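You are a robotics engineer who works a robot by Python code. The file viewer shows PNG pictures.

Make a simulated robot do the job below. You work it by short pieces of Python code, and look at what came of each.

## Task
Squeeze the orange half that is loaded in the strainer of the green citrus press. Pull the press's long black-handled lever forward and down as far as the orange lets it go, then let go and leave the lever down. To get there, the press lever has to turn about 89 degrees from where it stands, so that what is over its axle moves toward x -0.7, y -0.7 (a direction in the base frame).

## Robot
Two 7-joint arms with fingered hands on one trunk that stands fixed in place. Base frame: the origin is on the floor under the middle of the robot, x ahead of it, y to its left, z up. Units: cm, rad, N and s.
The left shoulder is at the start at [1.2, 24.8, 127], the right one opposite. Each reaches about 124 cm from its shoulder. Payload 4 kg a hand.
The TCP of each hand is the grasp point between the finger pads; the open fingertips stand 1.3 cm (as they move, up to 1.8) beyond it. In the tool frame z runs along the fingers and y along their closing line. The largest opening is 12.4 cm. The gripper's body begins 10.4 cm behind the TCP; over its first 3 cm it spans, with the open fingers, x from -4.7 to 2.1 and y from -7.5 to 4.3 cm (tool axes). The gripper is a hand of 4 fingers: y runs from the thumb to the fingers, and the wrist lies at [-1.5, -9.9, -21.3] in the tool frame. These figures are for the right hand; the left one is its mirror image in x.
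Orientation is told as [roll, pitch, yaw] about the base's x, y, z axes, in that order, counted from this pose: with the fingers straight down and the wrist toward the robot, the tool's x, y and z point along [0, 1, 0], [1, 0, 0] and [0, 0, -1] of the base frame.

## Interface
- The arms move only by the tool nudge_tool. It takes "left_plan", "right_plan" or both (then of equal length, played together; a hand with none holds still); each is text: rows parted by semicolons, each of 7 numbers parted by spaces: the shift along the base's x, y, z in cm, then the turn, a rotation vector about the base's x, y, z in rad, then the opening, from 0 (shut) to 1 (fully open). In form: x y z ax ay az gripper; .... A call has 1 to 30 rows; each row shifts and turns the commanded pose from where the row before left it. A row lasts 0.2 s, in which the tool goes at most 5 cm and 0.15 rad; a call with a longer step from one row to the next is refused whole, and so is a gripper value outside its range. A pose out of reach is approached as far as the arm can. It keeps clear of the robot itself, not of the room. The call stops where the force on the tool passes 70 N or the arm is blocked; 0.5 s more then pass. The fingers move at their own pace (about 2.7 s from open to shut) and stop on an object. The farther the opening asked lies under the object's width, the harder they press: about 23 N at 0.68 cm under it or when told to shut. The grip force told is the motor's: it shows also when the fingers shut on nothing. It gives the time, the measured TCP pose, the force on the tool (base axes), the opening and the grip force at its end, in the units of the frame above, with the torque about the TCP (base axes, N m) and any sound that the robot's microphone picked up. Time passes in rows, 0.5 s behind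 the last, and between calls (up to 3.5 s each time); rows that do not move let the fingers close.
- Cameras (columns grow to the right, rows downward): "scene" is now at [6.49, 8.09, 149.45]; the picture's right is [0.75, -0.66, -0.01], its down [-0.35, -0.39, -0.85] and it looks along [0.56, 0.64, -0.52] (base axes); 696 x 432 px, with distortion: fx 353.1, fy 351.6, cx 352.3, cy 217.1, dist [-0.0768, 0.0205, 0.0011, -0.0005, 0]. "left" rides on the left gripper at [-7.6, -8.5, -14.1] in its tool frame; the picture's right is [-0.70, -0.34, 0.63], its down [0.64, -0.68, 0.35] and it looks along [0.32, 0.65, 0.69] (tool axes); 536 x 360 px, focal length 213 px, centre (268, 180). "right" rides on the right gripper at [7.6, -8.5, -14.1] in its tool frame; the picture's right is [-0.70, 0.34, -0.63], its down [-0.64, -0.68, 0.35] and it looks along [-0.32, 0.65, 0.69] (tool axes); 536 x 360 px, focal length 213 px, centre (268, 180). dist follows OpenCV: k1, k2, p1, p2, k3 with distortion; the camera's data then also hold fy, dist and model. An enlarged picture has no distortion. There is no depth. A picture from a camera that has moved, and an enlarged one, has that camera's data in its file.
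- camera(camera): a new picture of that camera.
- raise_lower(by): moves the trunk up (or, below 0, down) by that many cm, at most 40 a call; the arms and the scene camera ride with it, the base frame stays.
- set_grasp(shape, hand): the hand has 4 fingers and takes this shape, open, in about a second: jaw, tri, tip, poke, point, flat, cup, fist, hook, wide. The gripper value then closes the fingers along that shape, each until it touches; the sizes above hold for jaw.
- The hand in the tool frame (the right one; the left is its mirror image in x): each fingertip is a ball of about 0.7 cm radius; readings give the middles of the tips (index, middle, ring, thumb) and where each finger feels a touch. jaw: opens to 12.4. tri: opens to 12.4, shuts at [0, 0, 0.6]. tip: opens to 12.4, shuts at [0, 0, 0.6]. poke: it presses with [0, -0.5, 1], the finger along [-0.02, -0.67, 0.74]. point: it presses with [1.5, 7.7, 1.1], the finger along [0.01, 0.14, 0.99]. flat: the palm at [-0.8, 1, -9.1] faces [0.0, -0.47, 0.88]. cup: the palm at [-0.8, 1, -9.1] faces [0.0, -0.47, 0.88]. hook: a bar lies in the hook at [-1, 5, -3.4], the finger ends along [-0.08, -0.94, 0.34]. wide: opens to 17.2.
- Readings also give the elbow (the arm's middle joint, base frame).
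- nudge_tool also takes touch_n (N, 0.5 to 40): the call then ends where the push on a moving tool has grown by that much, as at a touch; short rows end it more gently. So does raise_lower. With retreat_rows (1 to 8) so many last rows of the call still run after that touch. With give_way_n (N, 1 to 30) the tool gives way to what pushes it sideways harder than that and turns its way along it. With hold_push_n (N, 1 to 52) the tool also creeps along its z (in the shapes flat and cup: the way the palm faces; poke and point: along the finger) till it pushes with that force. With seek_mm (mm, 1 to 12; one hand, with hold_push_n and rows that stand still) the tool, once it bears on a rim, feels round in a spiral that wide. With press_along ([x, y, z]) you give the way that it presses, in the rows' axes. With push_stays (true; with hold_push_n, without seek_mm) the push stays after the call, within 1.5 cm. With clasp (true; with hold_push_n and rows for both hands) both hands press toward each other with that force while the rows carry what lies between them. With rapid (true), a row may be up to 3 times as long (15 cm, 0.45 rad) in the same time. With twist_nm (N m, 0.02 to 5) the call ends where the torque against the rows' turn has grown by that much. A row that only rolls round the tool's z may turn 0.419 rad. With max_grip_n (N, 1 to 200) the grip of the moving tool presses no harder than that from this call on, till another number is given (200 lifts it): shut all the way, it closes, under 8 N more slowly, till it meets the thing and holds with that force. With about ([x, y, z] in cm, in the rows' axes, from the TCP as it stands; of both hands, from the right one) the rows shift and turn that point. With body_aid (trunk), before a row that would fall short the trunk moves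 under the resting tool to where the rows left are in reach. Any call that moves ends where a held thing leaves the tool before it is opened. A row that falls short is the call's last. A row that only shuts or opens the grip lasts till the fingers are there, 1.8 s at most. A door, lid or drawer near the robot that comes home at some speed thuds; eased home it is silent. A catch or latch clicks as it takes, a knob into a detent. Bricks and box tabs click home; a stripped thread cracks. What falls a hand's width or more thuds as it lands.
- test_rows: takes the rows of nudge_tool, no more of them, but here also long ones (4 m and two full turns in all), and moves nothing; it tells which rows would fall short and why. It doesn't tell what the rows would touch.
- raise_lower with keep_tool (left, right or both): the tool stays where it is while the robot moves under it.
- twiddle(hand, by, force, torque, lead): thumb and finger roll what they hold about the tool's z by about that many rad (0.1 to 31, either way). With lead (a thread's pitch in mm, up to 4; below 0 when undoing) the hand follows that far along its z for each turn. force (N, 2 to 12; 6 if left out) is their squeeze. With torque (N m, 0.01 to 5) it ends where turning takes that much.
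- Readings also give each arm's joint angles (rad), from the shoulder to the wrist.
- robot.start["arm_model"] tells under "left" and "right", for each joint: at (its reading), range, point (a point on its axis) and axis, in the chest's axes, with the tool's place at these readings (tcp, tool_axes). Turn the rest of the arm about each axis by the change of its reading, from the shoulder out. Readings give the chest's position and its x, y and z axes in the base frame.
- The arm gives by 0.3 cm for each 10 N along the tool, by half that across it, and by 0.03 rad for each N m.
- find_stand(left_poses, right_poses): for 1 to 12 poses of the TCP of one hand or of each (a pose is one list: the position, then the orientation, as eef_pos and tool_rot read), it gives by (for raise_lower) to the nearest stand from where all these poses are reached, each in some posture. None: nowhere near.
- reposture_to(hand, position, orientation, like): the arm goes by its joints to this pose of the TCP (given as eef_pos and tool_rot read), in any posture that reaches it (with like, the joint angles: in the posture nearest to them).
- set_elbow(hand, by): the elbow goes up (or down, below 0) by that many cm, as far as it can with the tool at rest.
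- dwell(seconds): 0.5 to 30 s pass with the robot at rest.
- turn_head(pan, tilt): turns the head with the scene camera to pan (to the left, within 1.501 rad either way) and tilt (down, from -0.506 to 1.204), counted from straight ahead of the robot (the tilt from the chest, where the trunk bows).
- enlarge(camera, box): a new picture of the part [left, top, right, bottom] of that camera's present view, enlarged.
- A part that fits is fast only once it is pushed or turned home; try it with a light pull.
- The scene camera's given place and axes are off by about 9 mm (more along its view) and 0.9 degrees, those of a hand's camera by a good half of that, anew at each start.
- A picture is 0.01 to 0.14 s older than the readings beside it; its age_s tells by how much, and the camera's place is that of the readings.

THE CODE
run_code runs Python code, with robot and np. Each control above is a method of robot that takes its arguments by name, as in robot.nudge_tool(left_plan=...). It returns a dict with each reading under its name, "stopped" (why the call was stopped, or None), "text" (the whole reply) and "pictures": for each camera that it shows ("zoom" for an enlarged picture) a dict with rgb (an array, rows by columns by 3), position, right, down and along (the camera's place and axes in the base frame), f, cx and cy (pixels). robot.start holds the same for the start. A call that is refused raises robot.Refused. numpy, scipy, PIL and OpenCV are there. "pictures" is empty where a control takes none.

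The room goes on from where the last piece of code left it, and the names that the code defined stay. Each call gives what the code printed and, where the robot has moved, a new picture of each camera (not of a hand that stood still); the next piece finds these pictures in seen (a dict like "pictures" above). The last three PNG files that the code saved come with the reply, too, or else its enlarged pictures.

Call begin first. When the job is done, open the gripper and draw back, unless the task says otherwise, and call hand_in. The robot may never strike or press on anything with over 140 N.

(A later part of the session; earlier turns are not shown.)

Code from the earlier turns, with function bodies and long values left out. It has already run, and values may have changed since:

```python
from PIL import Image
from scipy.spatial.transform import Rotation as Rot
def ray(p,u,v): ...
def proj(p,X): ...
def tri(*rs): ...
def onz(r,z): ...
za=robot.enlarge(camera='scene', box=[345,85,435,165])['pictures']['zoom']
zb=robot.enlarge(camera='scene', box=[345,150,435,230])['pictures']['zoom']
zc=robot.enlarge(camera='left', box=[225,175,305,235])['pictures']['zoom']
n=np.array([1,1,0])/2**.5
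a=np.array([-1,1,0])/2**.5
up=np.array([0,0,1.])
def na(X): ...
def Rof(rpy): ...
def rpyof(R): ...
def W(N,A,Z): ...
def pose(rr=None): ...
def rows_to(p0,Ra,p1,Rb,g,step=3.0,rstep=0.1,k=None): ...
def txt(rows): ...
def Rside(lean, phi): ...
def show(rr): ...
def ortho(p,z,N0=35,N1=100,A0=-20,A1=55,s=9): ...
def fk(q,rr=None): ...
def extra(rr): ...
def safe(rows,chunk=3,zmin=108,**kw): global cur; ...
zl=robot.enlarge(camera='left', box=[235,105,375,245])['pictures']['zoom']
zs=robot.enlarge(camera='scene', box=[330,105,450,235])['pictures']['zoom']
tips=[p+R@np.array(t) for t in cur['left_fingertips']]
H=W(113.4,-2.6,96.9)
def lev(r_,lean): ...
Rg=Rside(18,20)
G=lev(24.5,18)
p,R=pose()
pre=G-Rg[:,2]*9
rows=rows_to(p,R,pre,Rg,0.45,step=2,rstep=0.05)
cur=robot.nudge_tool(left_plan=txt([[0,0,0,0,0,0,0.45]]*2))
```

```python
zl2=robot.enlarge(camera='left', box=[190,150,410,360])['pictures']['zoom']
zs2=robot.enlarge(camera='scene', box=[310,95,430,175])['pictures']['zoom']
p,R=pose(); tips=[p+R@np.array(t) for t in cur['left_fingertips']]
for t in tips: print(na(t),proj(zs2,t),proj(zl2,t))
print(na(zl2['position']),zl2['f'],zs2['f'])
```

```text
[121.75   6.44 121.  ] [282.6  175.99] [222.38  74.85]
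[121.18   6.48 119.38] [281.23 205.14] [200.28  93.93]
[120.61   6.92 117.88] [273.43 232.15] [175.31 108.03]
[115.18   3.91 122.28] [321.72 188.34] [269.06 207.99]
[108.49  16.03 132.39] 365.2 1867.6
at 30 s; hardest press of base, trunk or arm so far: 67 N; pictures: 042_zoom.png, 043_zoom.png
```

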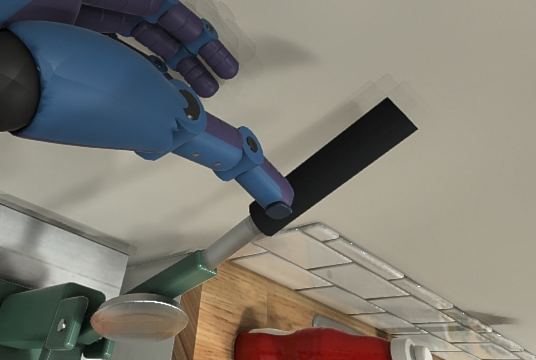

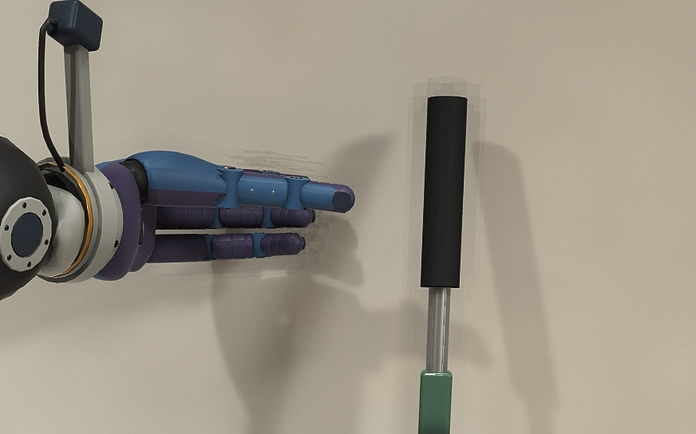

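```python
res={}
for nm,ps,pl in [('top',(447,97),(403,113)),('bot',(440,287),(260,220)),('green',(436,373),(206,262))]:
    c=tri(ray(zs2,ps[0]-20,ps[1]-10),ray(zl2,pl[0]-6,pl[1]+8)); print(nm,na(c[0]),c[1]); res[nm]=c[0]
    c=tri(ray(zs2,ps[0]-20,ps[1]-10),ray(zl2,pl[0],pl[1])); print('   raw',na(c[0]),c[1])
o,d=ray(zl2,62-6,325+8)
for A in (0.0,0.5): X=o+d*(A-o@a)/(d@a); print('pin',na(X))
d=res['top']-res['green']; print(np.degrees(np.arctan2(d@n,d[2])))
```

```text
top [121.35  -1.97 126.45] [0.06, 0.06]
   raw [121.7   -2.01 126.61] [0.19, 0.19]
bot [117.38  -1.93 116.32] [0.08, 0.08]
   raw [117.87  -2.08 116.36] [0.16, 0.16]
green [115.46  -1.89 111.69] [0.05, 0.05]
   raw [115.96  -2.06 111.66] [0.18, 0.18]
pin [111.93   0.    97.54]
pin [111.82   0.5   98.63]
21.740394236085898
at 30 s; hardest press of base, trunk or arm so far: 67 N; pictures: none, as the robot has not moved
```

```python
def rs(p,u,v): return ray(p,u-20/1868*p['f'],v-10/1868*p['f'])
def rl(p,u,v,k=1): return ray(p,u-k*6/365*p['f'],v+k*8/365*p['f'])
for k in (0,0.5,1):
    c=tri(rs(zb,290,226),rl(zc,208,218,k),rl(zl2,62,325,k)); print(k,'pinL',na(c[0]),c[1])
    c=tri(rs(zb,367,227),rl(zc,226,143,k)); print(k,'pinR',na(c[0]),c[1])
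    c=tri(rs(za,335,343),rl(zc,12,108,k),rl(zl2,206,262,k)); print(k,'green',na(c[0]),c[1])
    c=tri(rs(zb,329,272),rl(zc,296,190,k)); print(k,'stem',na(c[0]),c[1])
Ldir=(res['top']-res['bot']); Ldir/=np.linalg.norm(Ldir)
G=res['bot']+Ldir*5.6+0.15*n; print(na(G))
Rg=Rside(21.5,20)
p,R=pose()
pre=G-Rg[:,2]*6
safe(rows_to(p,R,pre,Rg,0.45,step=1.5,rstep=0.04),5,zmin=104)
```

```text
0 pinL [112.3    0.12  97.88] [0.26, 0.3, 0.26]
0 pinR [111.33  -4.31  98.59] [0.12, 0.12]
0 green [115.9   -2.23 111.36] [0.31, 0.42, 0.32]
0 stem [104.24  -1.99  99.3 ] [0.16, 0.16]
0.5 pinL [112.08   0.56  98.25] [0.23, 0.5, 0.33]
0.5 pinR [113.1   -4.    97.56] [0.3, 0.3]
0.5 green [115.63  -1.77 111.62] [0.17, 0.38, 0.26]
0.5 stem [105.65  -1.65  98.44] [0.24, 0.24]
1 pinL [111.85   0.99  98.63] [0.73, 1.07, 0.45]
1 pinR [114.79  -3.65  96.61] [0.74, 0.74]
1 green [115.34  -1.31 111.9 ] [0.65, 0.82, 0.26]
1 stem [107.    -1.29  97.63] [0.65, 0.65]
[119.57  -1.95 121.53]
t 30.5 stop None | NAZ [117.59   3.61 122.34] F(NAZ) [-0.28  0.57  0.5 ] T [ 0.01 -0.01 -0.02] w 5.46 g 0.1 elbow [ 60.42  45.45 120.96] q [0.476, 1.319, -0.269, 1.347, 1.25, -0.469, 1.833]
at 31 s; hardest press of base, trunk or arm so far: 67 N; pictures: scene, left
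```

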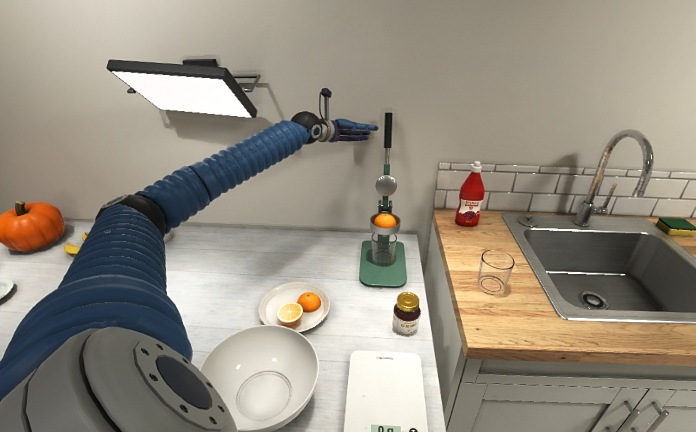

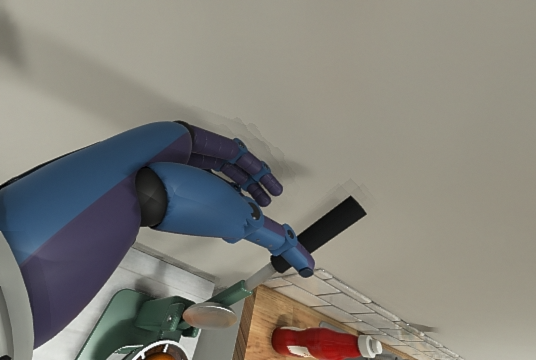

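```python
H=W(112.2,-1.9,98.0)
p,R=pose()
rows=rows_to(p,R,G+1.0*Rg[:,2],Rg,0.45,step=0.7)
cur=robot.nudge_tool(left_plan=txt(rows),touch_n=4); show(cur); print(extra(cur))
zl3=robot.enlarge(camera='left', box=[190,130,370,310])['pictures']['zoom']
zs3=robot.enlarge(camera='scene', box=[320,95,440,175])['pictures']['zoom']
```

```text
t 33.8 stop None | NAZ [119.84  -2.76 121.25] F(NAZ) [-0.14  0.85  0.  ] T [-0.01  0.01 -0.04] w 5.47 g 0.0 elbow [ 62.95  38.8  116.2 ] q [0.668, 1.157, -0.325, 1.262, 1.108, -0.555, 1.806]
[]
at 34 s; hardest press of base, trunk or arm so far: 67 N; pictures: scene, left, 047_zoom.png, 048_zoom.png
```

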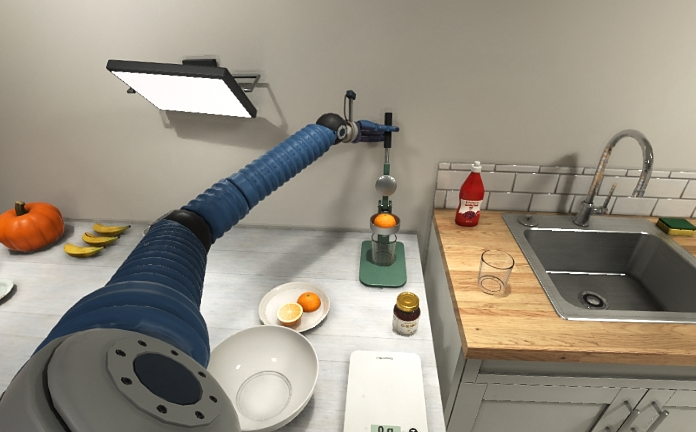

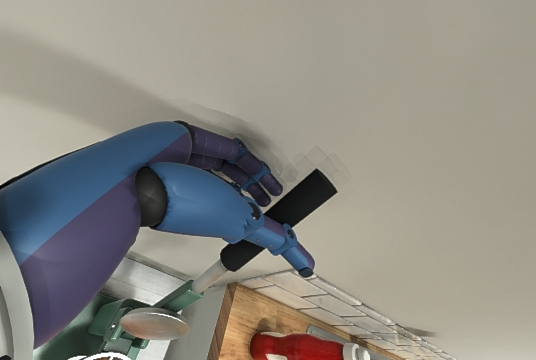

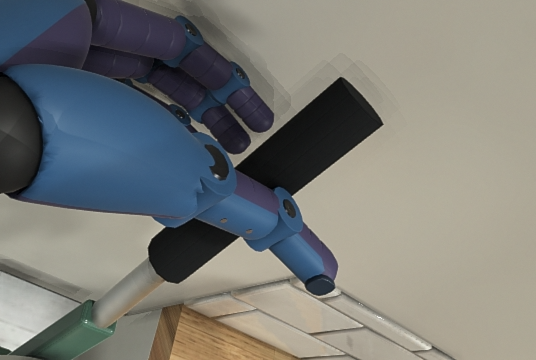

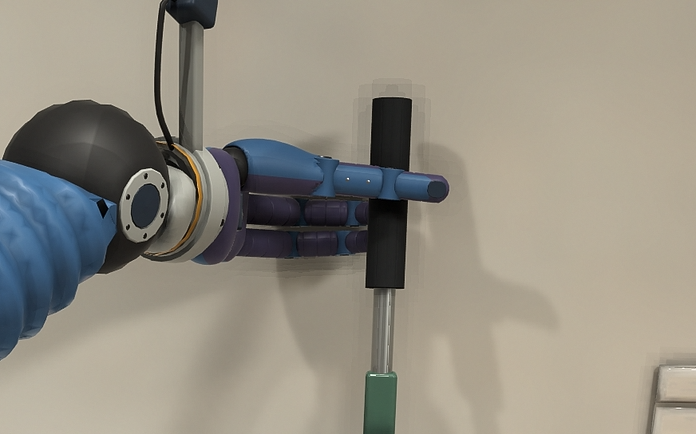

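```python
cur=robot.nudge_tool(left_plan=txt([[0,0,0,0,0,0,0.0]]+[[0,0,0,0,0,0,0.0]]*4),max_grip_n=12); show(cur); print(cur['text'])
zl3=robot.enlarge(camera='left', box=[190,130,370,310])['pictures']['zoom']
```

```text
t 36.6 stop None | NAZ [119.79  -2.92 121.25] F(NAZ) [-0.99 -2.26  1.  ] T [ 0.01 -0.08  0.04] w 2.25 g 12.2 elbow [ 63.15  38.59 116.25] q [0.668, 1.155, -0.325, 1.264, 1.1, -0.553, 1.812]
clock: 36.6
left_eef_pos: [86.77, 82.64, 121.25]
left_tool_rot: [-1.434, 0.351, 1.16]
left_contact_force: [0.9, -2.3, 1.0]
left_mean force: [0.22, -0.55, 0.23]
left_ft_torque: [0.07, -0.05, 0.04]
left_width: 2.25
left_grasp_force: 12.2
left_shape: jaw
left_fingertips: [[-0.7, 0.58, 0.48], [0.76, 0.55, 0.58], [2.59, 1.26, -0.04], [-0.03, -2.86, 0.79]]
left_touch: [[-0.81, 0.53, -0.19], [0.73, 0.33, -0.08], [2.65, 0.79, -0.27], [-0.2, -1.2, -1.49]]
left_joint angles: [0.668, 1.155, -0.325, 1.264, 1.1, -0.553, 1.812]
left_elbow: [17.37, 71.94, 116.25]
right_eef_pos: [63.2, 4.31, 144.73]
right_tool_rot: [-0.002, 0.001, 0.0]
right_contact_force: [0.9, -0.3, -0.5]
right_mean force: [0.13, 0.23, -0.07]
right_ft_torque: [-0.02, -0.02, -0.01]
right_width: 12.34
right_grasp_force: 0.1
right_shape: jaw
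right_fingertips: [[0.83, 6.81, 0.43], [-0.85, 6.85, 0.51], [-2.59, 7.08, 0.01], [0.0, -6.86, 0.08]]
right_joint angles: [2.002, 0.429, -1.372, 1.803, -1.74, 1.717, -1.799]
right_elbow: [44.73, -43.04, 152.54]
left joints allow a turn about the tool's z of: [2.269, -1.92]
trunk travel left (down, up): [-47.4, 0.4]
chest position: [-2.4, 0.44, 131.6]
chest axes: [[1.0, -0.0002, -0.0046], [0.0002, 1.0, -0.0036], [0.0046, 0.0036, 1.0]]
head pan, tilt: [0.846, 0.536]
hardest press of base, trunk or arm so far: 67 N
stops so far: 1
at 37 s; hardest press of base, trunk or arm so far: 67 N; pictures: scene, left, 051_zoom.png
```

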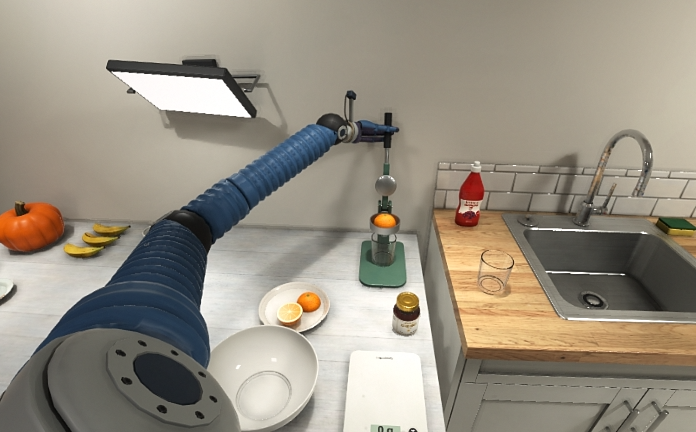

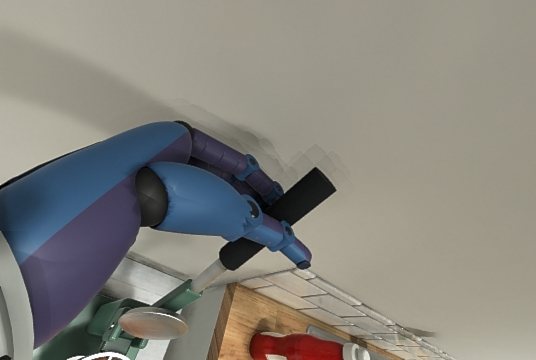

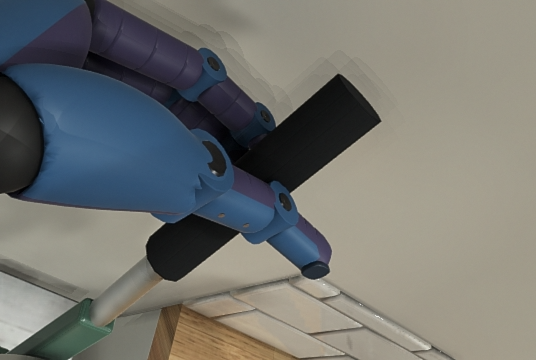

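```python
def arc(p,R,deg,k,g,dphi=0.0,hc=np.array([0,-0.4,-0.85])):
    rows=[]
    for i in range(k):
        Q=Rot.from_rotvec(-a*np.radians(deg/k)).as_matrix()
        p1=H+Q@(p-H); R1=Q@R
        if dphi:
            c=p1+R1@hc; Q2=Rot.from_rotvec(-R1[:,0]*np.radians(dphi/k)).as_matrix()
            p1=c+Q2@(p1-c); R1=Q2@R1
        rows.append(list(p1-p)+list(Rot.from_matrix(R1@R.T).as_rotvec())+[g]); p,R=p1,R1
    return rows
def lang(rr=None,hc=np.array([0,-0.4,-0.85])):
    p,R=pose(rr); c=p+R@hc-H; return np.degrees(np.arctan2(-c@n,c[2])),np.hypot(c@n,c[2]),c@a
def frt(rr=None):
    rr=rr or cur
    th=np.radians(lang(rr)[0]); er=-np.sin(th)*n+np.cos(th)*up; et=-np.cos(th)*n-np.sin(th)*up
    F=np.array(rr.get('left_mean force',rr['left_contact_force'])); return np.array([F@et,F@er,F@a])
th0=lang()[0]; print(lang())
p,R=pose()
print(robot.test_rows(left_plan=txt(arc(p,R,89,30,0)))['text'])
cur=robot.nudge_tool(left_plan=txt(arc(p,R,15,10,0)+[[0]*7]*3),touch_n=12); show(cur); print(lang(),lang()[0]-th0,frt(),extra(cur))
```

```text
(np.float64(-16.523380694699362), np.float64(24.508490565961583), np.float64(-0.3595394986336931))
every row is in reach
left fingertips at the last pose, as now bent (base frame): [[64.9, 60.6, 107.0], [65.9, 61.6, 106.4], [66.7, 63.4, 106.1], [65.5, 59.2, 103.8]]
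t 39.9 stop None | NAZ [113.7   -2.96 122.46] F(NAZ) [ 0.14 -3.25  2.5 ] T [ 0.01 -0.05  0.05] w 2.15 g 12.1 elbow [ 59.45  43.15 113.26] q [0.353, 1.159, -0.077, 1.489, 0.698, -0.374, 2.068]
(np.float64(-1.9612226887943396), np.float64(24.549879315965715), np.float64(-0.394068286328001)) 14.562158005905022 [-0.15  1.33 -4.16] ['left_touch: [[-0.91, 0.8, -0.17], [0.85, 0.39, 0.04], [2.61, 0.82, -0.23], [-0.27, -1.18, -1.53]]']
at 40 s; hardest press of base, trunk or arm so far: 67 N; pictures: scene, left
```

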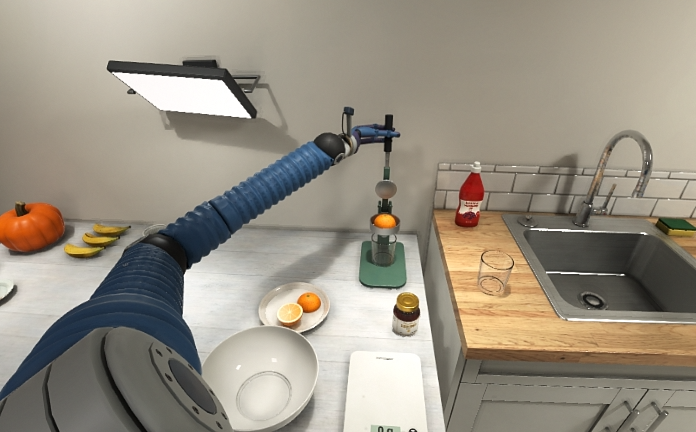

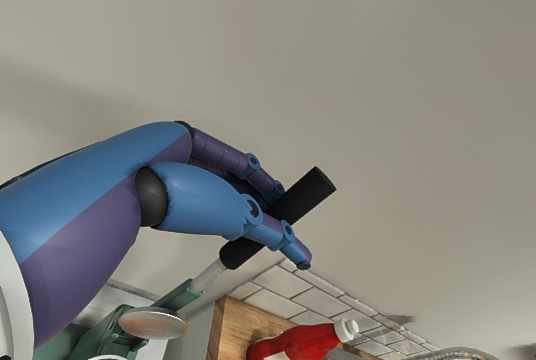

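```python
cur=robot.set_elbow(hand='left',by=10); show(cur); print(frt(),extra(cur))
p,R=pose()
rows=arc(p,R,15,10,0,dphi=-8)
rows=[list(np.array(r_)+np.r_[-a*0.03,0,0,0,0]) for r_ in rows]
cur=robot.nudge_tool(left_plan=txt(rows+[[0]*7]*3),touch_n=12); show(cur); print(lang(),lang()[0]-th0,frt(),extra(cur))
```

```text
t 41.4 stop None | NAZ [113.65  -2.94 122.46] F(NAZ) [ 0.14 -4.67 -0.1 ] T [-0.02 -0.06  0.06] w 2.1 g 11.9 elbow [ 60.27  45.88 123.05] q [0.553, 1.363, -0.524, 1.489, 0.286, -0.255, 2.744]
[-0.14 -0.1  -4.67] ['left_touch: [[-0.85, 0.64, -0.2], [1.0, 0.37, 0.0], [2.48, 0.85, -0.28], [-0.29, -1.27, -1.49]]']
t 44.7 stop None | NAZ [107.06  -3.14 121.93] F(NAZ) [-1.2  -1.48  2.4 ] T [-0.05 -0.02  0.09] w 1.96 g 11.8 elbow [ 56.46  46.81 113.68] q [0.117, 1.197, 0.026, 1.581, 0.072, -0.072, 2.583]
(np.float64(13.456059841380984), np.float64(24.519965441509786), np.float64(-0.4912080145740013)) 29.979440536080347 [ 0.71  2.44 -1.15] ['left_touch: [[-0.99, 0.93, -0.39], [0.95, 0.59, -0.17], [2.49, 0.81, -0.32], [-0.27, -1.13, -1.5]]']
at 45 s; hardest press of base, trunk or arm so far: 67 N; pictures: scene, left
```

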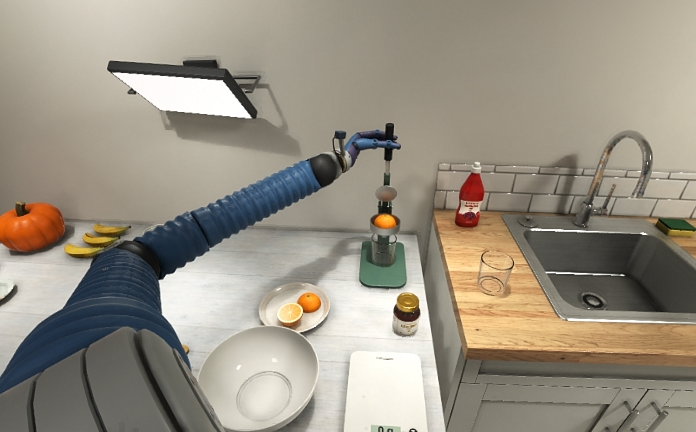

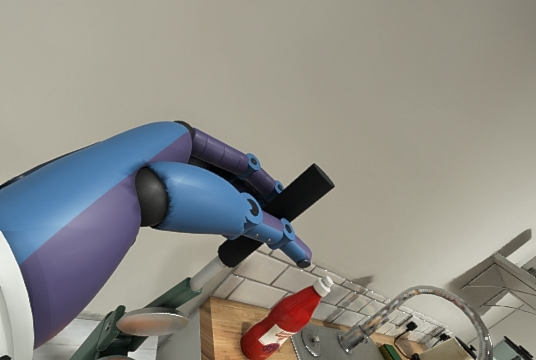

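```python
def step(deg,dphi,k=5,touch=10,g=0):
    global cur
    f=frt(); p,R=pose()
    th=np.radians(lang()[0]); er=-np.sin(th)*n+np.cos(th)*up
    corr=np.clip(0.03*f[1],-0.2,0.2)*er+np.clip(0.04*f[2],-0.25,0.25)*a
    rows=arc(p,R,deg,k,g,dphi=dphi)
    rows=[list(np.array(r_)+np.r_[corr/k,0,0,0,0]) for r_ in rows]
    cur=robot.nudge_tool(left_plan=txt(rows+[[0]*6+[g]]*3),touch_n=touch); show(cur)
    print('    turned %.1f r %.2f'%(lang()[0]-th0,lang()[1]),'F t,r,a',frt(),extra(cur))
    return cur['stopped'] is None and cur['left_elbow'][2]>105
for i in range(3):
    if not step(7.5,-7): break
```

```text
t 46.9 stop None | NAZ [103.97  -3.44 121.17] F(NAZ) [-1.27 -2.97  1.2 ] T [-0.01  0.01  0.08] w 1.83 g 12.8 elbow [ 55.51  47.52 112.08] q [0.051, 1.169, 0.093, 1.58, 0.024, 0.112, 2.513]
    turned 37.2 r 24.62 F t,r,a [ 0.83  1.5  -2.32] ['left_touch: [[-1.03, 0.97, -0.49], [0.88, 0.72, -0.23], [2.43, 0.9, -0.44], [-0.32, -0.89, -1.6]]']
t 48.9 stop None | NAZ [100.64  -3.61 119.78] F(NAZ) [-1.27 -2.69 -1.2 ] T [-0.06  0.01  0.08] w 1.54 g 11.9 elbow [ 54.38  47.6  111.06] q [0.01, 1.148, 0.126, 1.573, -0.021, 0.281, 2.44]
    turned 45.3 r 24.69 F t,r,a [ 1.39  0.6  -2.11] ['left_touch: [[-1.07, 1.08, -0.68], [0.75, 0.83, -0.53], [2.52, 0.88, -0.49], [-0.29, -0.75, -1.51]]']
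t 51.1 stop None | NAZ [ 97.91  -3.65 118.09] F(NAZ) [-1.41 -1.13 -0.5 ] T [-0.01  0.01  0.01] w 1.52 g 12.3 elbow [ 54.15  47.81 110.73] q [-0.005, 1.148, 0.126, 1.553, -0.066, 0.445, 2.363]
    turned 52.6 r 24.68 F t,r,a [ 1.33  0.64 -1.27] ['left_touch: [[-0.95, 1.21, -0.87], [0.87, 0.91, -0.64], [2.55, 0.88, -0.68], [-0.35, -0.83, -1.73]]']
at 51 s; hardest press of base, trunk or arm so far: 67 N; pictures: scene, left
```

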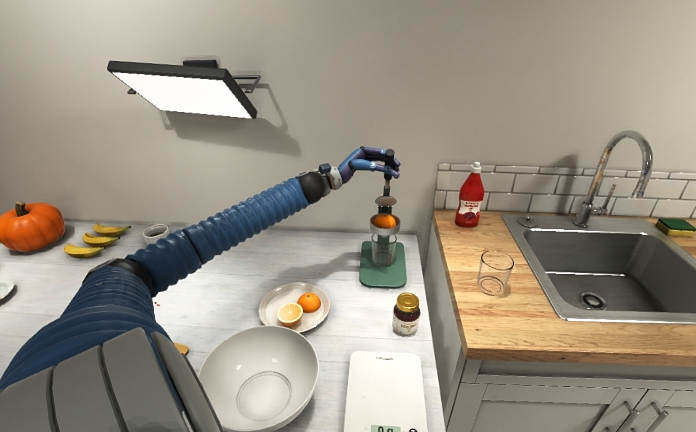

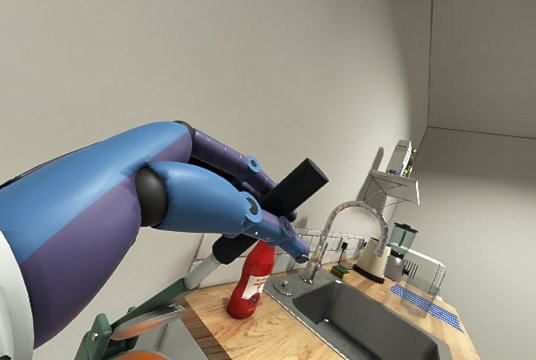

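```python
for i in range(4):
    ok=step(6,-6,k=5,touch=6)
    if not ok or frt()[0]<-3: break
zs4=robot.enlarge(camera='scene', box=[320,150,450,300])['pictures']['zoom']
```

```text
t 53.0 stop None | NAZ [ 95.9   -3.62 116.52] F(NAZ) [-2.26 -1.84 -0.5 ] T [-0.03  0.01  0.04] w 1.4 g 11.5 elbow [ 54.44  48.46 111.69] q [-0.019, 1.161, 0.117, 1.543, -0.105, 0.555, 2.304]
    turned 58.3 r 24.69 F t,r,a [ 1.6   0.62 -1.12] ['left_touch: [[-1.12, 1.35, -1.3], [0.81, 0.83, -0.74], [2.54, 1.02, -0.76], [-0.26, -0.73, -1.85]]']
t 54.9 stop None | NAZ [ 93.95  -3.75 114.54] F(NAZ) [-1.13  1.41 -0.9 ] T [-0.01  0.04  0.08] w 1.38 g 12.4 elbow [ 54.81  48.66 111.73] q [-0.017, 1.169, 0.098, 1.529, -0.173, 0.661, 2.258]
    turned 64.5 r 24.64 F t,r,a [2.05 0.85 1.65] ['left_touch: [[-1.17, 1.42, -1.36], -, [2.63, 0.97, -0.89], [-0.3, -0.69, -1.92]]']
t 56.7 stop None | NAZ [ 92.23  -3.61 112.51] F(NAZ) [-2.19  0.92 -1.5 ] T [-0.03  0.07  0.05] w 1.34 g 11.8 elbow [ 54.74  48.88 112.87] q [-0.019, 1.187, 0.075, 1.524, -0.22, 0.744, 2.19]
    turned 70.5 r 24.68 F t,r,a [2.17 0.97 1.31] ['left_touch: [[-1.26, 1.44, -1.53], -, [2.63, 1.03, -1.0], [-0.36, -0.71, -2.19]]']
t 58.6 stop None | NAZ [ 90.69  -3.59 110.24] F(NAZ) [-0.99  2.12 -2.5 ] T [-0.07  0.04  0.07] w 1.28 g 11.9 elbow [ 54.99  49.05 113.96] q [-0.021, 1.216, 0.042, 1.525, -0.278, 0.801, 2.128]
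    turned 76.6 r 24.74 F t,r,a [ 2.14 -0.13  2.28] ['left_touch: [[-1.14, 1.52, -1.67], -, -, [-0.25, -0.65, -2.23]]']
at 59 s; hardest press of base, trunk or arm so far: 67 N; pictures: scene, left, 067_zoom.png
```

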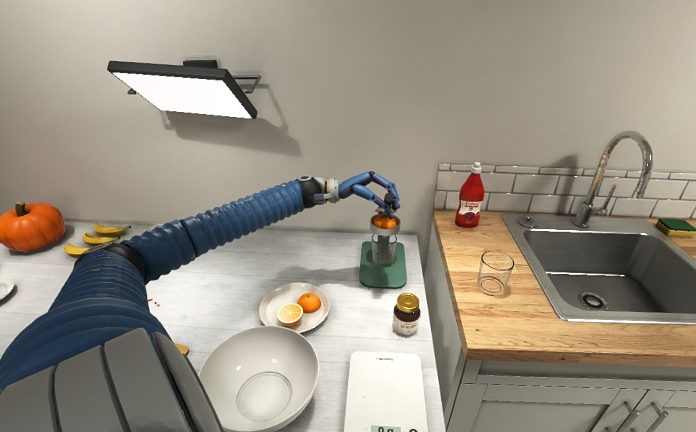

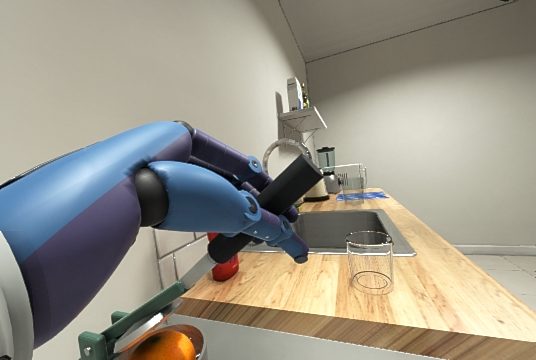

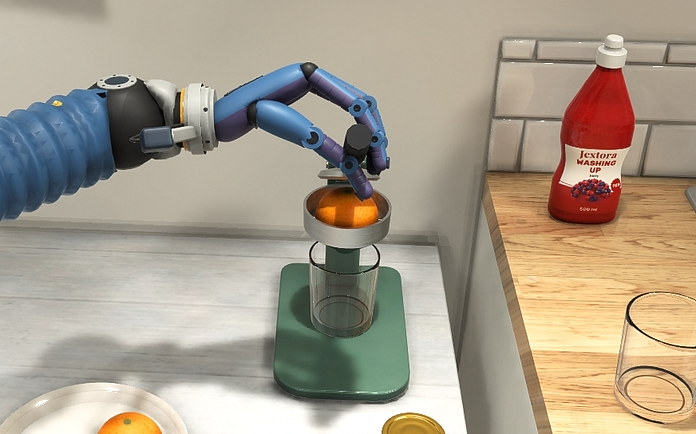

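```python
for i in range(5):
    ok=step(3,0,k=3,touch=8)
    if not ok or frt()[0]<-3: break
zl4=robot.enlarge(camera='left', box=[40,220,260,360])['pictures']['zoom']
zs4=robot.enlarge(camera='scene', box=[330,170,440,295])['pictures']['zoom']
```

```text
t 60.0 stop None | NAZ [ 90.21  -3.59 109.14] F(NAZ) [ 0.42 -2.4  -2.9 ] T [-0.03  0.07  0.04] w 1.26 g 12.1 elbow [ 54.39  49.33 113.17] q [-0.051, 1.199, 0.066, 1.538, -0.291, 0.803, 2.072]
    turned 79.4 r 24.64 F t,r,a [ 2.1  -1.19 -1.23] ['left_touch: [[-1.28, 1.49, -1.71], -, [2.61, 0.97, -1.09], [-0.34, -0.7, -2.22]]']
t 61.4 stop None | NAZ [ 89.63  -3.54 108.03] F(NAZ) [-2.26 -0.28 -1.4 ] T [-0.02 -0.02  0.02] w 1.29 g 12.3 elbow [ 53.75  49.34 112.55] q [-0.072, 1.182, 0.086, 1.55, -0.309, 0.801, 2.019]
    turned 82.3 r 24.70 F t,r,a [ 2.22  0.24 -0.51] ['left_touch: [[-1.07, 1.62, -1.69], -, [2.68, 1.03, -1.13], [-0.28, -0.63, -2.2]]']
t 62.8 stop None | NAZ [ 89.22  -3.47 106.77] F(NAZ) [-0.21 -1.91 -1.5 ] T [-0.02  0.06  0.05] w 1.22 g 12.0 elbow [ 53.28  49.29 111.15] q [-0.084, 1.154, 0.108, 1.559, -0.347, 0.81, 1.984]
    turned 85.3 r 24.59 F t,r,a [2.31 0.11 0.69] ['left_touch: [[-1.17, 1.6, -1.72], -, [2.64, 0.99, -1.08], [-0.35, -0.6, -2.2]]']
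t 64.2 stop None | NAZ [ 88.66  -3.52 105.7 ] F(NAZ) [ 3.18 -2.62 -1.3 ] T [0.01 0.16 0.  ] w 1.17 g 12.5 elbow [ 52.64  49.33 109.93] q [-0.098, 1.134, 0.122, 1.564, -0.363, 0.819, 1.932]
    turned 88.1 r 24.76 F t,r,a [-0.99 -3.24 -2.5 ] ['left_touch: [[-1.15, 1.71, -1.72], -, [2.65, 1.16, -1.17], [-0.33, -0.5, -2.19]]']
t 66.0 stop None | NAZ [ 88.4   -3.63 104.51] F(NAZ) [ 1.06 -3.32  5.2 ] T [ 0.11  0.03 -0.01] w 0.93 g 12.2 elbow [ 52.46  48.66 109.19] q [-0.099, 1.114, 0.126, 1.564, -0.384, 0.827, 1.876]
    turned 90.9 r 24.66 F t,r,a [-5.98 -0.24 -3.13] ['left_touch: [[-1.1, 1.92, -2.11], -, -, [-0.28, -0.19, -2.5]]']
at 68 s; hardest press of base, trunk or arm so far: 67 N; pictures: scene, left, 074_zoom.png, 075_zoom.png
```

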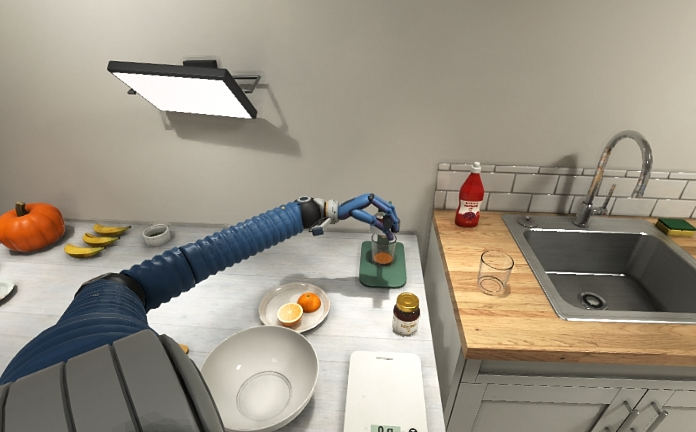

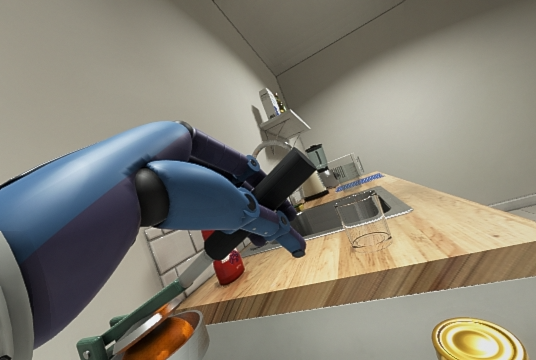

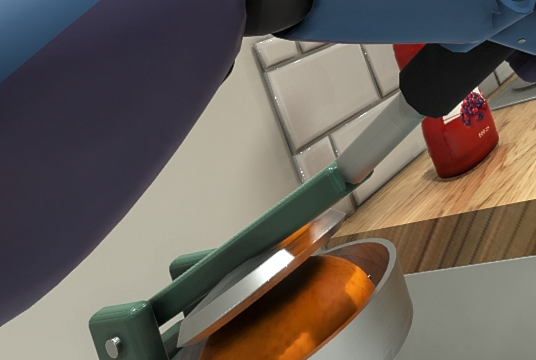

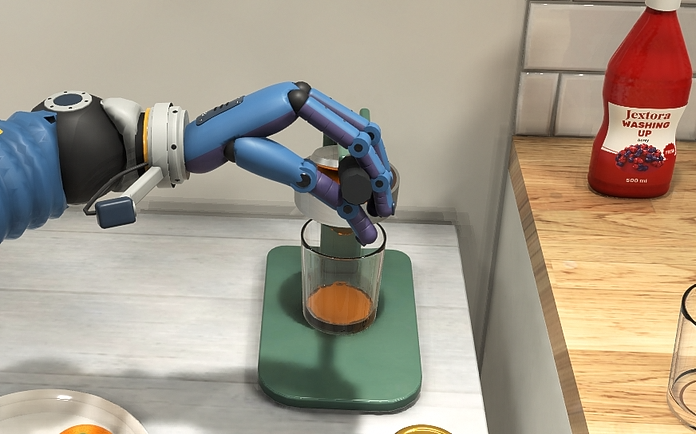

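```python
cur=robot.nudge_tool(left_plan=txt([[0]*7]*4),max_grip_n=30); show(cur); print(frt(),extra(cur))
for i in range(3):
    ok=step(1.5,0,k=3,touch=15)
    if not ok or frt()[0]<-22: break
zl5=robot.enlarge(camera='left', box=[40,220,260,360])['pictures']['zoom']
zs5=robot.enlarge(camera='scene', box=[330,170,440,295])['pictures']['zoom']
```

```text
t 68.7 stop None | NAZ [ 88.42  -3.8  104.54] F(NAZ) [ 4.17 -7.28  4.5 ] T [0.37 0.29 0.1 ] w 0.44 g 22.8 elbow [ 52.29  48.91 108.97] q [-0.103, 1.114, 0.126, 1.567, -0.38, 0.817, 1.883]
[-5.26 -0.9  -5.22] ['left_touch: [[-1.59, 2.03, -2.23], [1.11, 1.73, -1.86], [2.9, 1.7, -1.88], [-0.42, -0.28, -2.56]]']
t 70.1 stop None | NAZ [ 88.23  -3.69 104.19] F(NAZ) [ 0.35 -1.34  7.6 ] T [0.18 0.11 0.01] w 0.52 g 23.3 elbow [ 52.16  48.91 108.71] q [-0.099, 1.105, 0.126, 1.567, -0.389, 0.822, 1.855]
    turned 91.7 r 24.75 F t,r,a [-7.58  0.93 -1.73] ['left_touch: [[-1.31, 2.02, -2.26], [0.68, 1.78, -1.97], [2.75, 1.68, -2.06], [-0.37, -0.2, -2.69]]']
t 72.0 stop None | NAZ [ 88.01  -3.91 103.69] F(NAZ) [ 2.55 -2.69  9.9 ] T [0.23 0.08 0.01] w 0.36 g 22.9 elbow [ 52.11  48.9  108.05] q [-0.103, 1.094, 0.127, 1.569, -0.4, 0.824, 1.829]
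    turned 93.0 r 24.84 F t,r,a [-10.62  -0.12  -1.8 ] ['left_touch: [[-1.13, 2.18, -2.51], [0.91, 1.87, -2.17], [2.81, 1.87, -2.23], [-0.38, -0.05, -2.92]]']
t 73.9 stop None | NAZ [ 88.08  -3.9  102.99] F(NAZ) [ 5.16 -6.01 12.5 ] T [0.47 0.37 0.01] w 0.23 g 22.7 elbow [ 51.89  48.81 107.74] q [-0.103, 1.086, 0.129, 1.569, -0.41, 0.826, 1.805]
    turned 94.5 r 24.62 F t,r,a [-14.28  -2.81  -5.93] ['left_touch: [[-1.34, 2.34, -2.82], -, [2.84, 1.89, -2.41], [-0.35, 0.01, -3.07]]']
at 75 s; hardest press of base, trunk or arm so far: 67 N; pictures: scene, left, 081_zoom.png, 082_zoom.png
```

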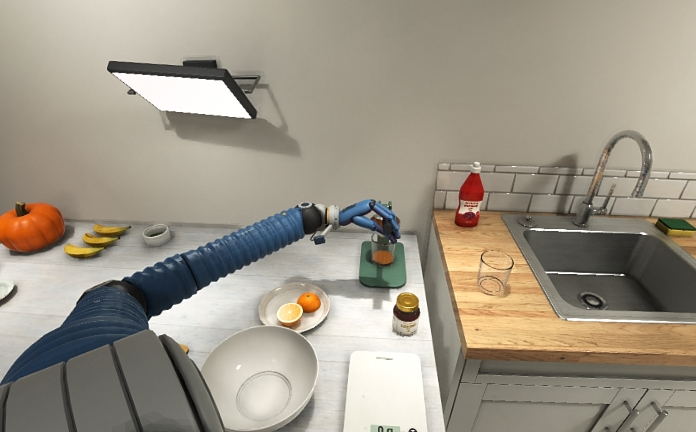

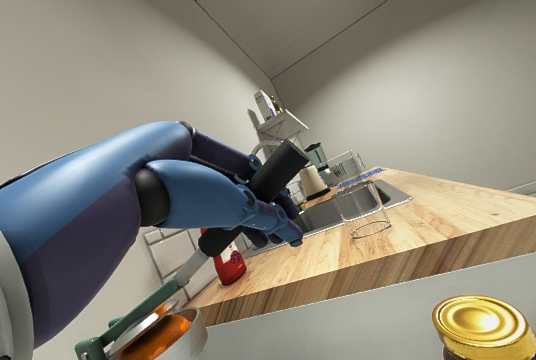

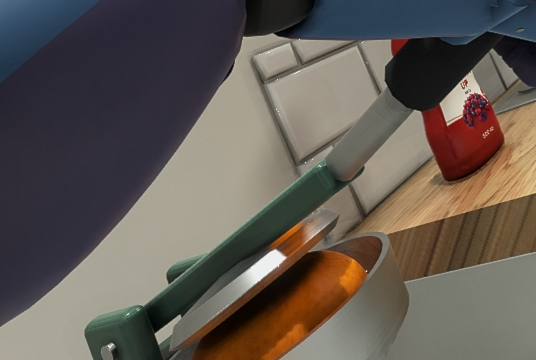

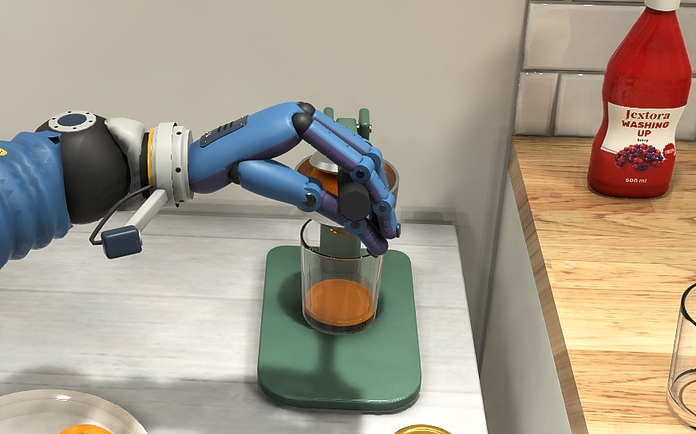

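```python
ims=[zs5['rgb'][90:434,240:440]]
for i in range(3):
    ok=step(1.5,0,k=3,touch=15)
    z=robot.enlarge(camera='scene', box=[330,170,440,295])['pictures']['zoom']; ims.append(z['rgb'][90:434,240:440])
    if not ok or frt()[0]<-30: break
Image.fromarray(np.hstack(ims)).resize((int(200*len(ims)*1.7),int(344*1.7)),Image.LANCZOS).save('seq.png')
print(zs5['f'])
```

```text
t 76.0 stop None | NAZ [ 87.87  -4.42 102.28] F(NAZ) [  1.7  -10.61  15.9 ] T [0.66 0.15 0.  ] w 0.0 g 23.0 elbow [ 51.75  48.42 107.43] q [-0.093, 1.08, 0.115, 1.567, -0.424, 0.826, 1.778]
    turned 96.2 r 24.70 F t,r,a [-15.14   0.5   -9.62] ['left_touch: [[-1.23, 2.58, -3.45], -, [2.9, 2.03, -2.99], [-0.4, 0.28, -3.77]]']
t 77.4 stop None | NAZ [ 87.94  -4.45 101.93] F(NAZ) [ 5.16 -6.01 18.6 ] T [ 0.68  0.37 -0.02] w 0.0 g 23.1 elbow [ 51.58  48.51 107.13] q [-0.089, 1.07, 0.115, 1.566, -0.433, 0.831, 1.754]
    turned 97.0 r 24.57 F t,r,a [-19.09  -1.25  -6.48] ['left_touch: [[-1.17, 2.59, -3.61], -, -, [-0.38, 0.33, -3.87]]']
t 78.8 stop None | NAZ [ 87.79  -4.72 101.48] F(NAZ) [ 4.67 -2.97 22.5 ] T [ 0.66  0.36 -0.02] w 0.0 g 23.3 elbow [ 51.37  47.91 107.01] q [-0.082, 1.065, 0.108, 1.562, -0.442, 0.834, 1.733]
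    turned 98.1 r 24.65 F t,r,a [-23.18  -1.28  -3.08] ['left_touch: [[-1.23, 2.73, -4.32], -, -, [-0.43, 0.32, -4.16]]']
1211.9
at 79 s; hardest press of base, trunk or arm so far: 67 N; pictures: scene, left, seq.png
```

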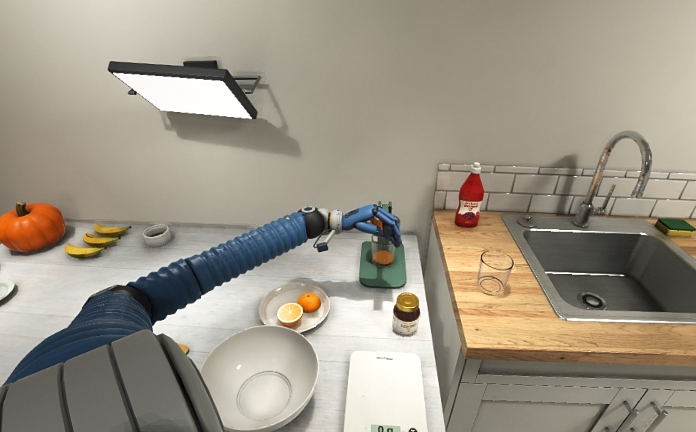

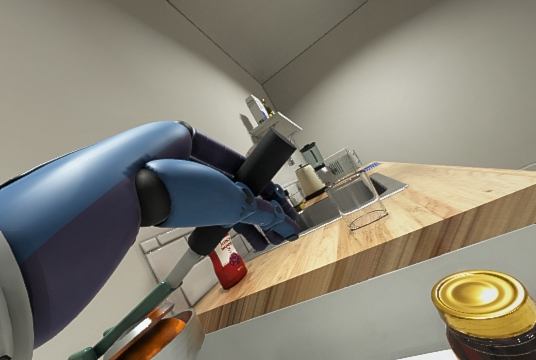

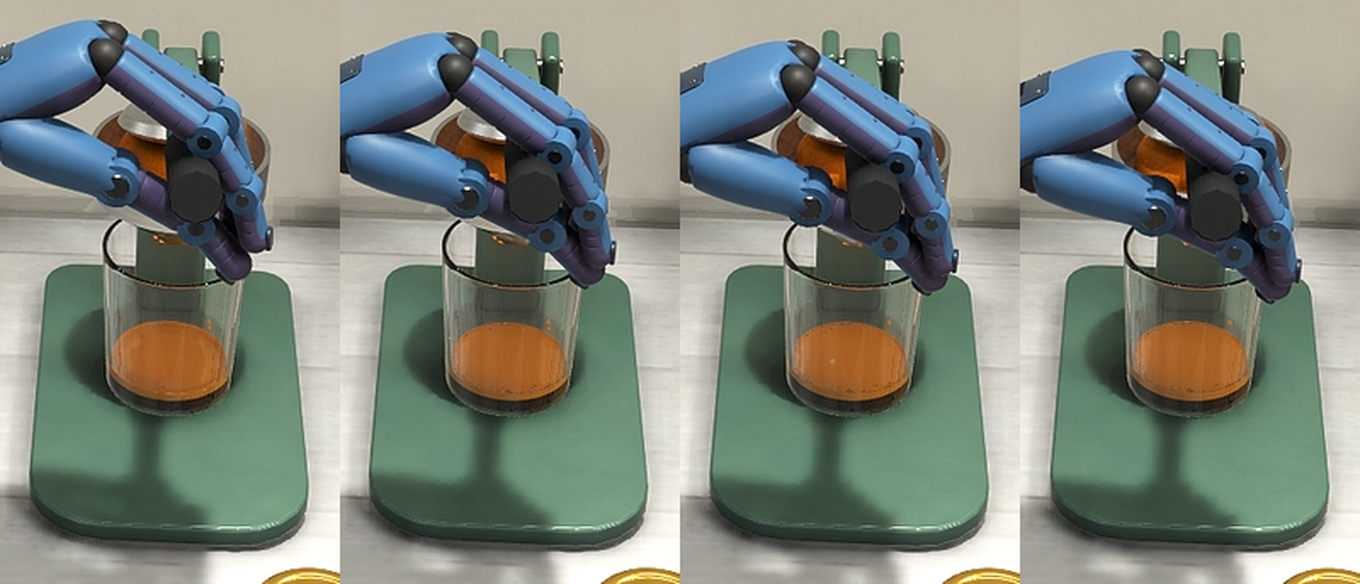

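```python
def endang(p,u,v):
    o,d=rs(p,u,v); Rr=np.hypot((res['top']-H)@n,(res['top']-H)[2])
    ts=np.linspace(70,125,5501); X=o+ts[:,None]*d-H; rr_=np.hypot(X@n,X[:,2])
    i=np.argmax(rr_<Rr); a0=np.degrees(np.arctan2(-(res['top']-H)@n,(res['top']-H)[2]))
    return round(np.degrees(np.arctan2(-X[i]@n,X[i,2]))-a0,1), na(X[i]+H)
print(endang(zs4,355,187),endang(zs5,354,200),endang(z,354.7,214))
ims=[z['rgb'][90:434,240:440]]
for i in range(3):
    ok=step(1.2,0,k=3,touch=12)
    z=robot.enlarge(camera='scene', box=[330,170,440,295])['pictures']['zoom']; ims.append(z['rgb'][90:434,240:440])
    if not ok or frt()[0]<-33: break
Image.fromarray(np.hstack(ims)).resize((int(200*len(ims)*1.7),int(344*1.7)),Image.LANCZOS).save('seq.png')
```

```text
(np.float64(86.9), array([ 84.29,  -1.82, 108.66])) (np.float64(88.8), array([ 83.96,  -1.83, 107.77])) (np.float64(90.7), array([ 83.64,  -1.88, 106.79]))
t 80.2 stop None | NAZ [ 87.91  -4.82 101.3 ] F(NAZ) [ 6.86 -5.02 26.5 ] T [ 0.83  0.46 -0.07] w 0.0 g 23.6 elbow [ 51.91  47.77 106.47] q [-0.079, 1.056, 0.106, 1.559, -0.447, 0.841, 1.714]
    turned 98.5 r 24.51 F t,r,a [-27.49  -2.94  -4.05] ['left_touch: [[-1.19, 2.77, -4.45], -, -, [-0.44, 0.41, -4.2]]']
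t 81.6 stop None | NAZ [ 87.89  -5.04 100.85] F(NAZ) [ 7.78 -5.94 29.  ] T [ 0.98  0.56 -0.12] w 0.0 g 23.3 elbow [ 51.53  47.52 106.43] q [-0.077, 1.054, 0.103, 1.559, -0.459, 0.84, 1.696]
    turned 99.5 r 24.48 F t,r,a [-30.7   -3.9   -5.54] ['left_touch: [[-1.21, 2.81, -4.72], -, -, [-0.39, 0.42, -4.39]]']
t 83.0 stop None | NAZ [ 87.96  -5.21 100.2 ] F(NAZ) [ 8.41 -8.7  33.7 ] T [ 1.31  0.57 -0.1 ] w 0.0 g 23.7 elbow [ 51.48  47.84 106.  ] q [-0.07, 1.049, 0.096, 1.557, -0.469, 0.836, 1.679]
    turned 101.0 r 24.34 F t,r,a [-33.63  -4.03  -7.83] ['left_touch: [[-1.11, 2.77, -4.95], -, -, [-0.38, 0.49, -4.8]]']
at 83 s; hardest press of base, trunk or arm so far: 67 N; pictures: scene, left, seq.png
```

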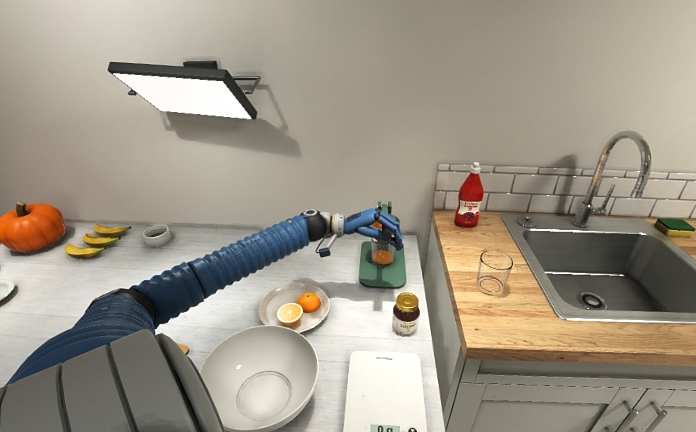

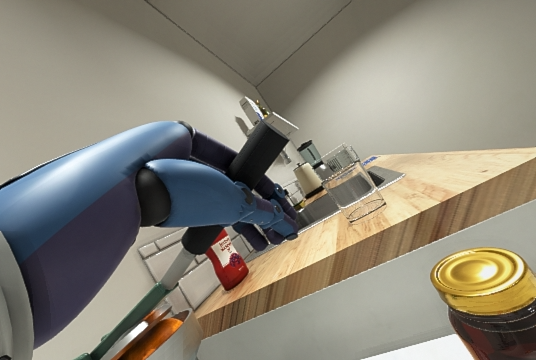

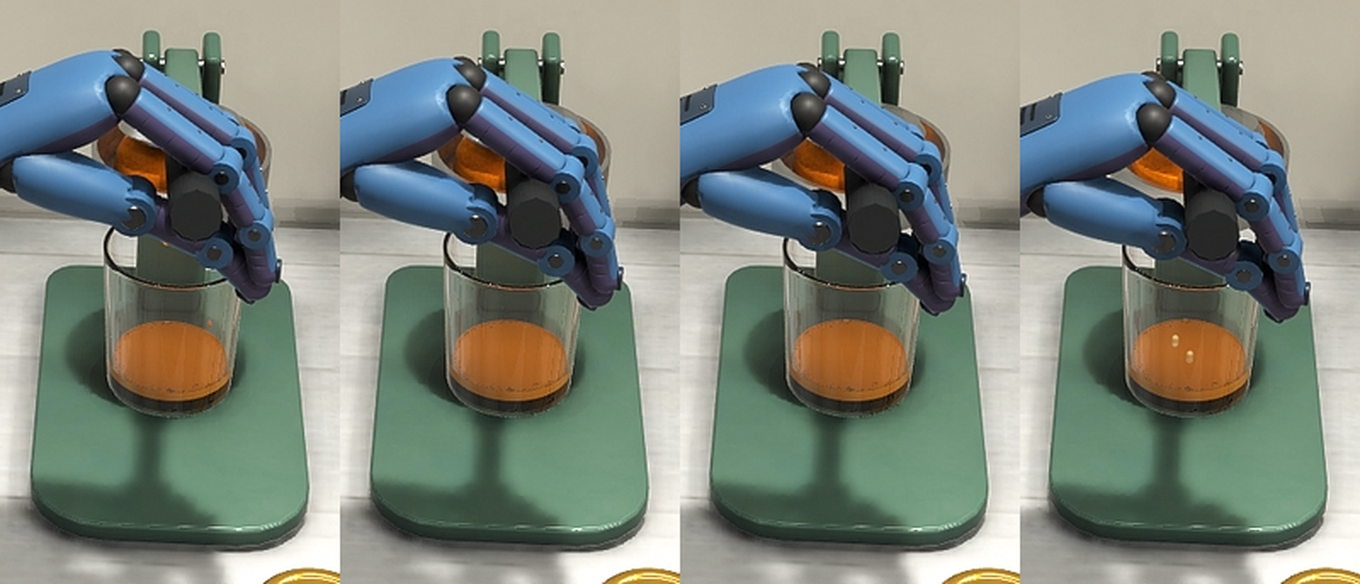

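```python
print(endang(z,240+(1212-1020)/1.7,90+230/1.7))
ims=[z['rgb'][90:434,240:440]]
for i in range(2):
    cur=robot.dwell(seconds=2.5); show(cur); print(frt(),extra(cur))
    z=robot.enlarge(camera='scene', box=[330,170,440,295])['pictures']['zoom']; ims.append(z['rgb'][90:434,240:440])
Image.fromarray(np.hstack(ims)).resize((int(200*len(ims)*1.7),int(344*1.7)),Image.LANCZOS).save('seq.png')
```

```text
(np.float64(92.3), array([ 83.41,  -1.88, 106.  ]))
t 85.5 stop None | NAZ [ 87.96  -5.21 100.19] F(NAZ) [ 7.64 -9.05 33.5 ] T [ 1.3   0.59 -0.12] w 0.0 g 22.8 elbow [ 51.43  47.86 106.15] q [-0.072, 1.051, 0.094, 1.557, -0.469, 0.836, 1.679]
[-33.69  -3.93  -8.98] ['left_touch: [[-1.2, 2.77, -4.99], -, -, [-0.41, 0.34, -4.82]]']
t 88.0 stop None | NAZ [ 87.96  -5.21 100.19] F(NAZ) [ 7.5  -9.48 32.9 ] T [ 1.31  0.6  -0.12] w 0.0 g 22.4 elbow [ 51.43  47.86 106.15] q [-0.072, 1.051, 0.094, 1.557, -0.469, 0.836, 1.681]
[-33.54  -4.    -8.95] ['left_touch: [[-1.21, 2.81, -5.01], -, -, [-0.35, 0.39, -4.75]]']
at 88 s; hardest press of base, trunk or arm so far: 67 N; pictures: scene, seq.png
```

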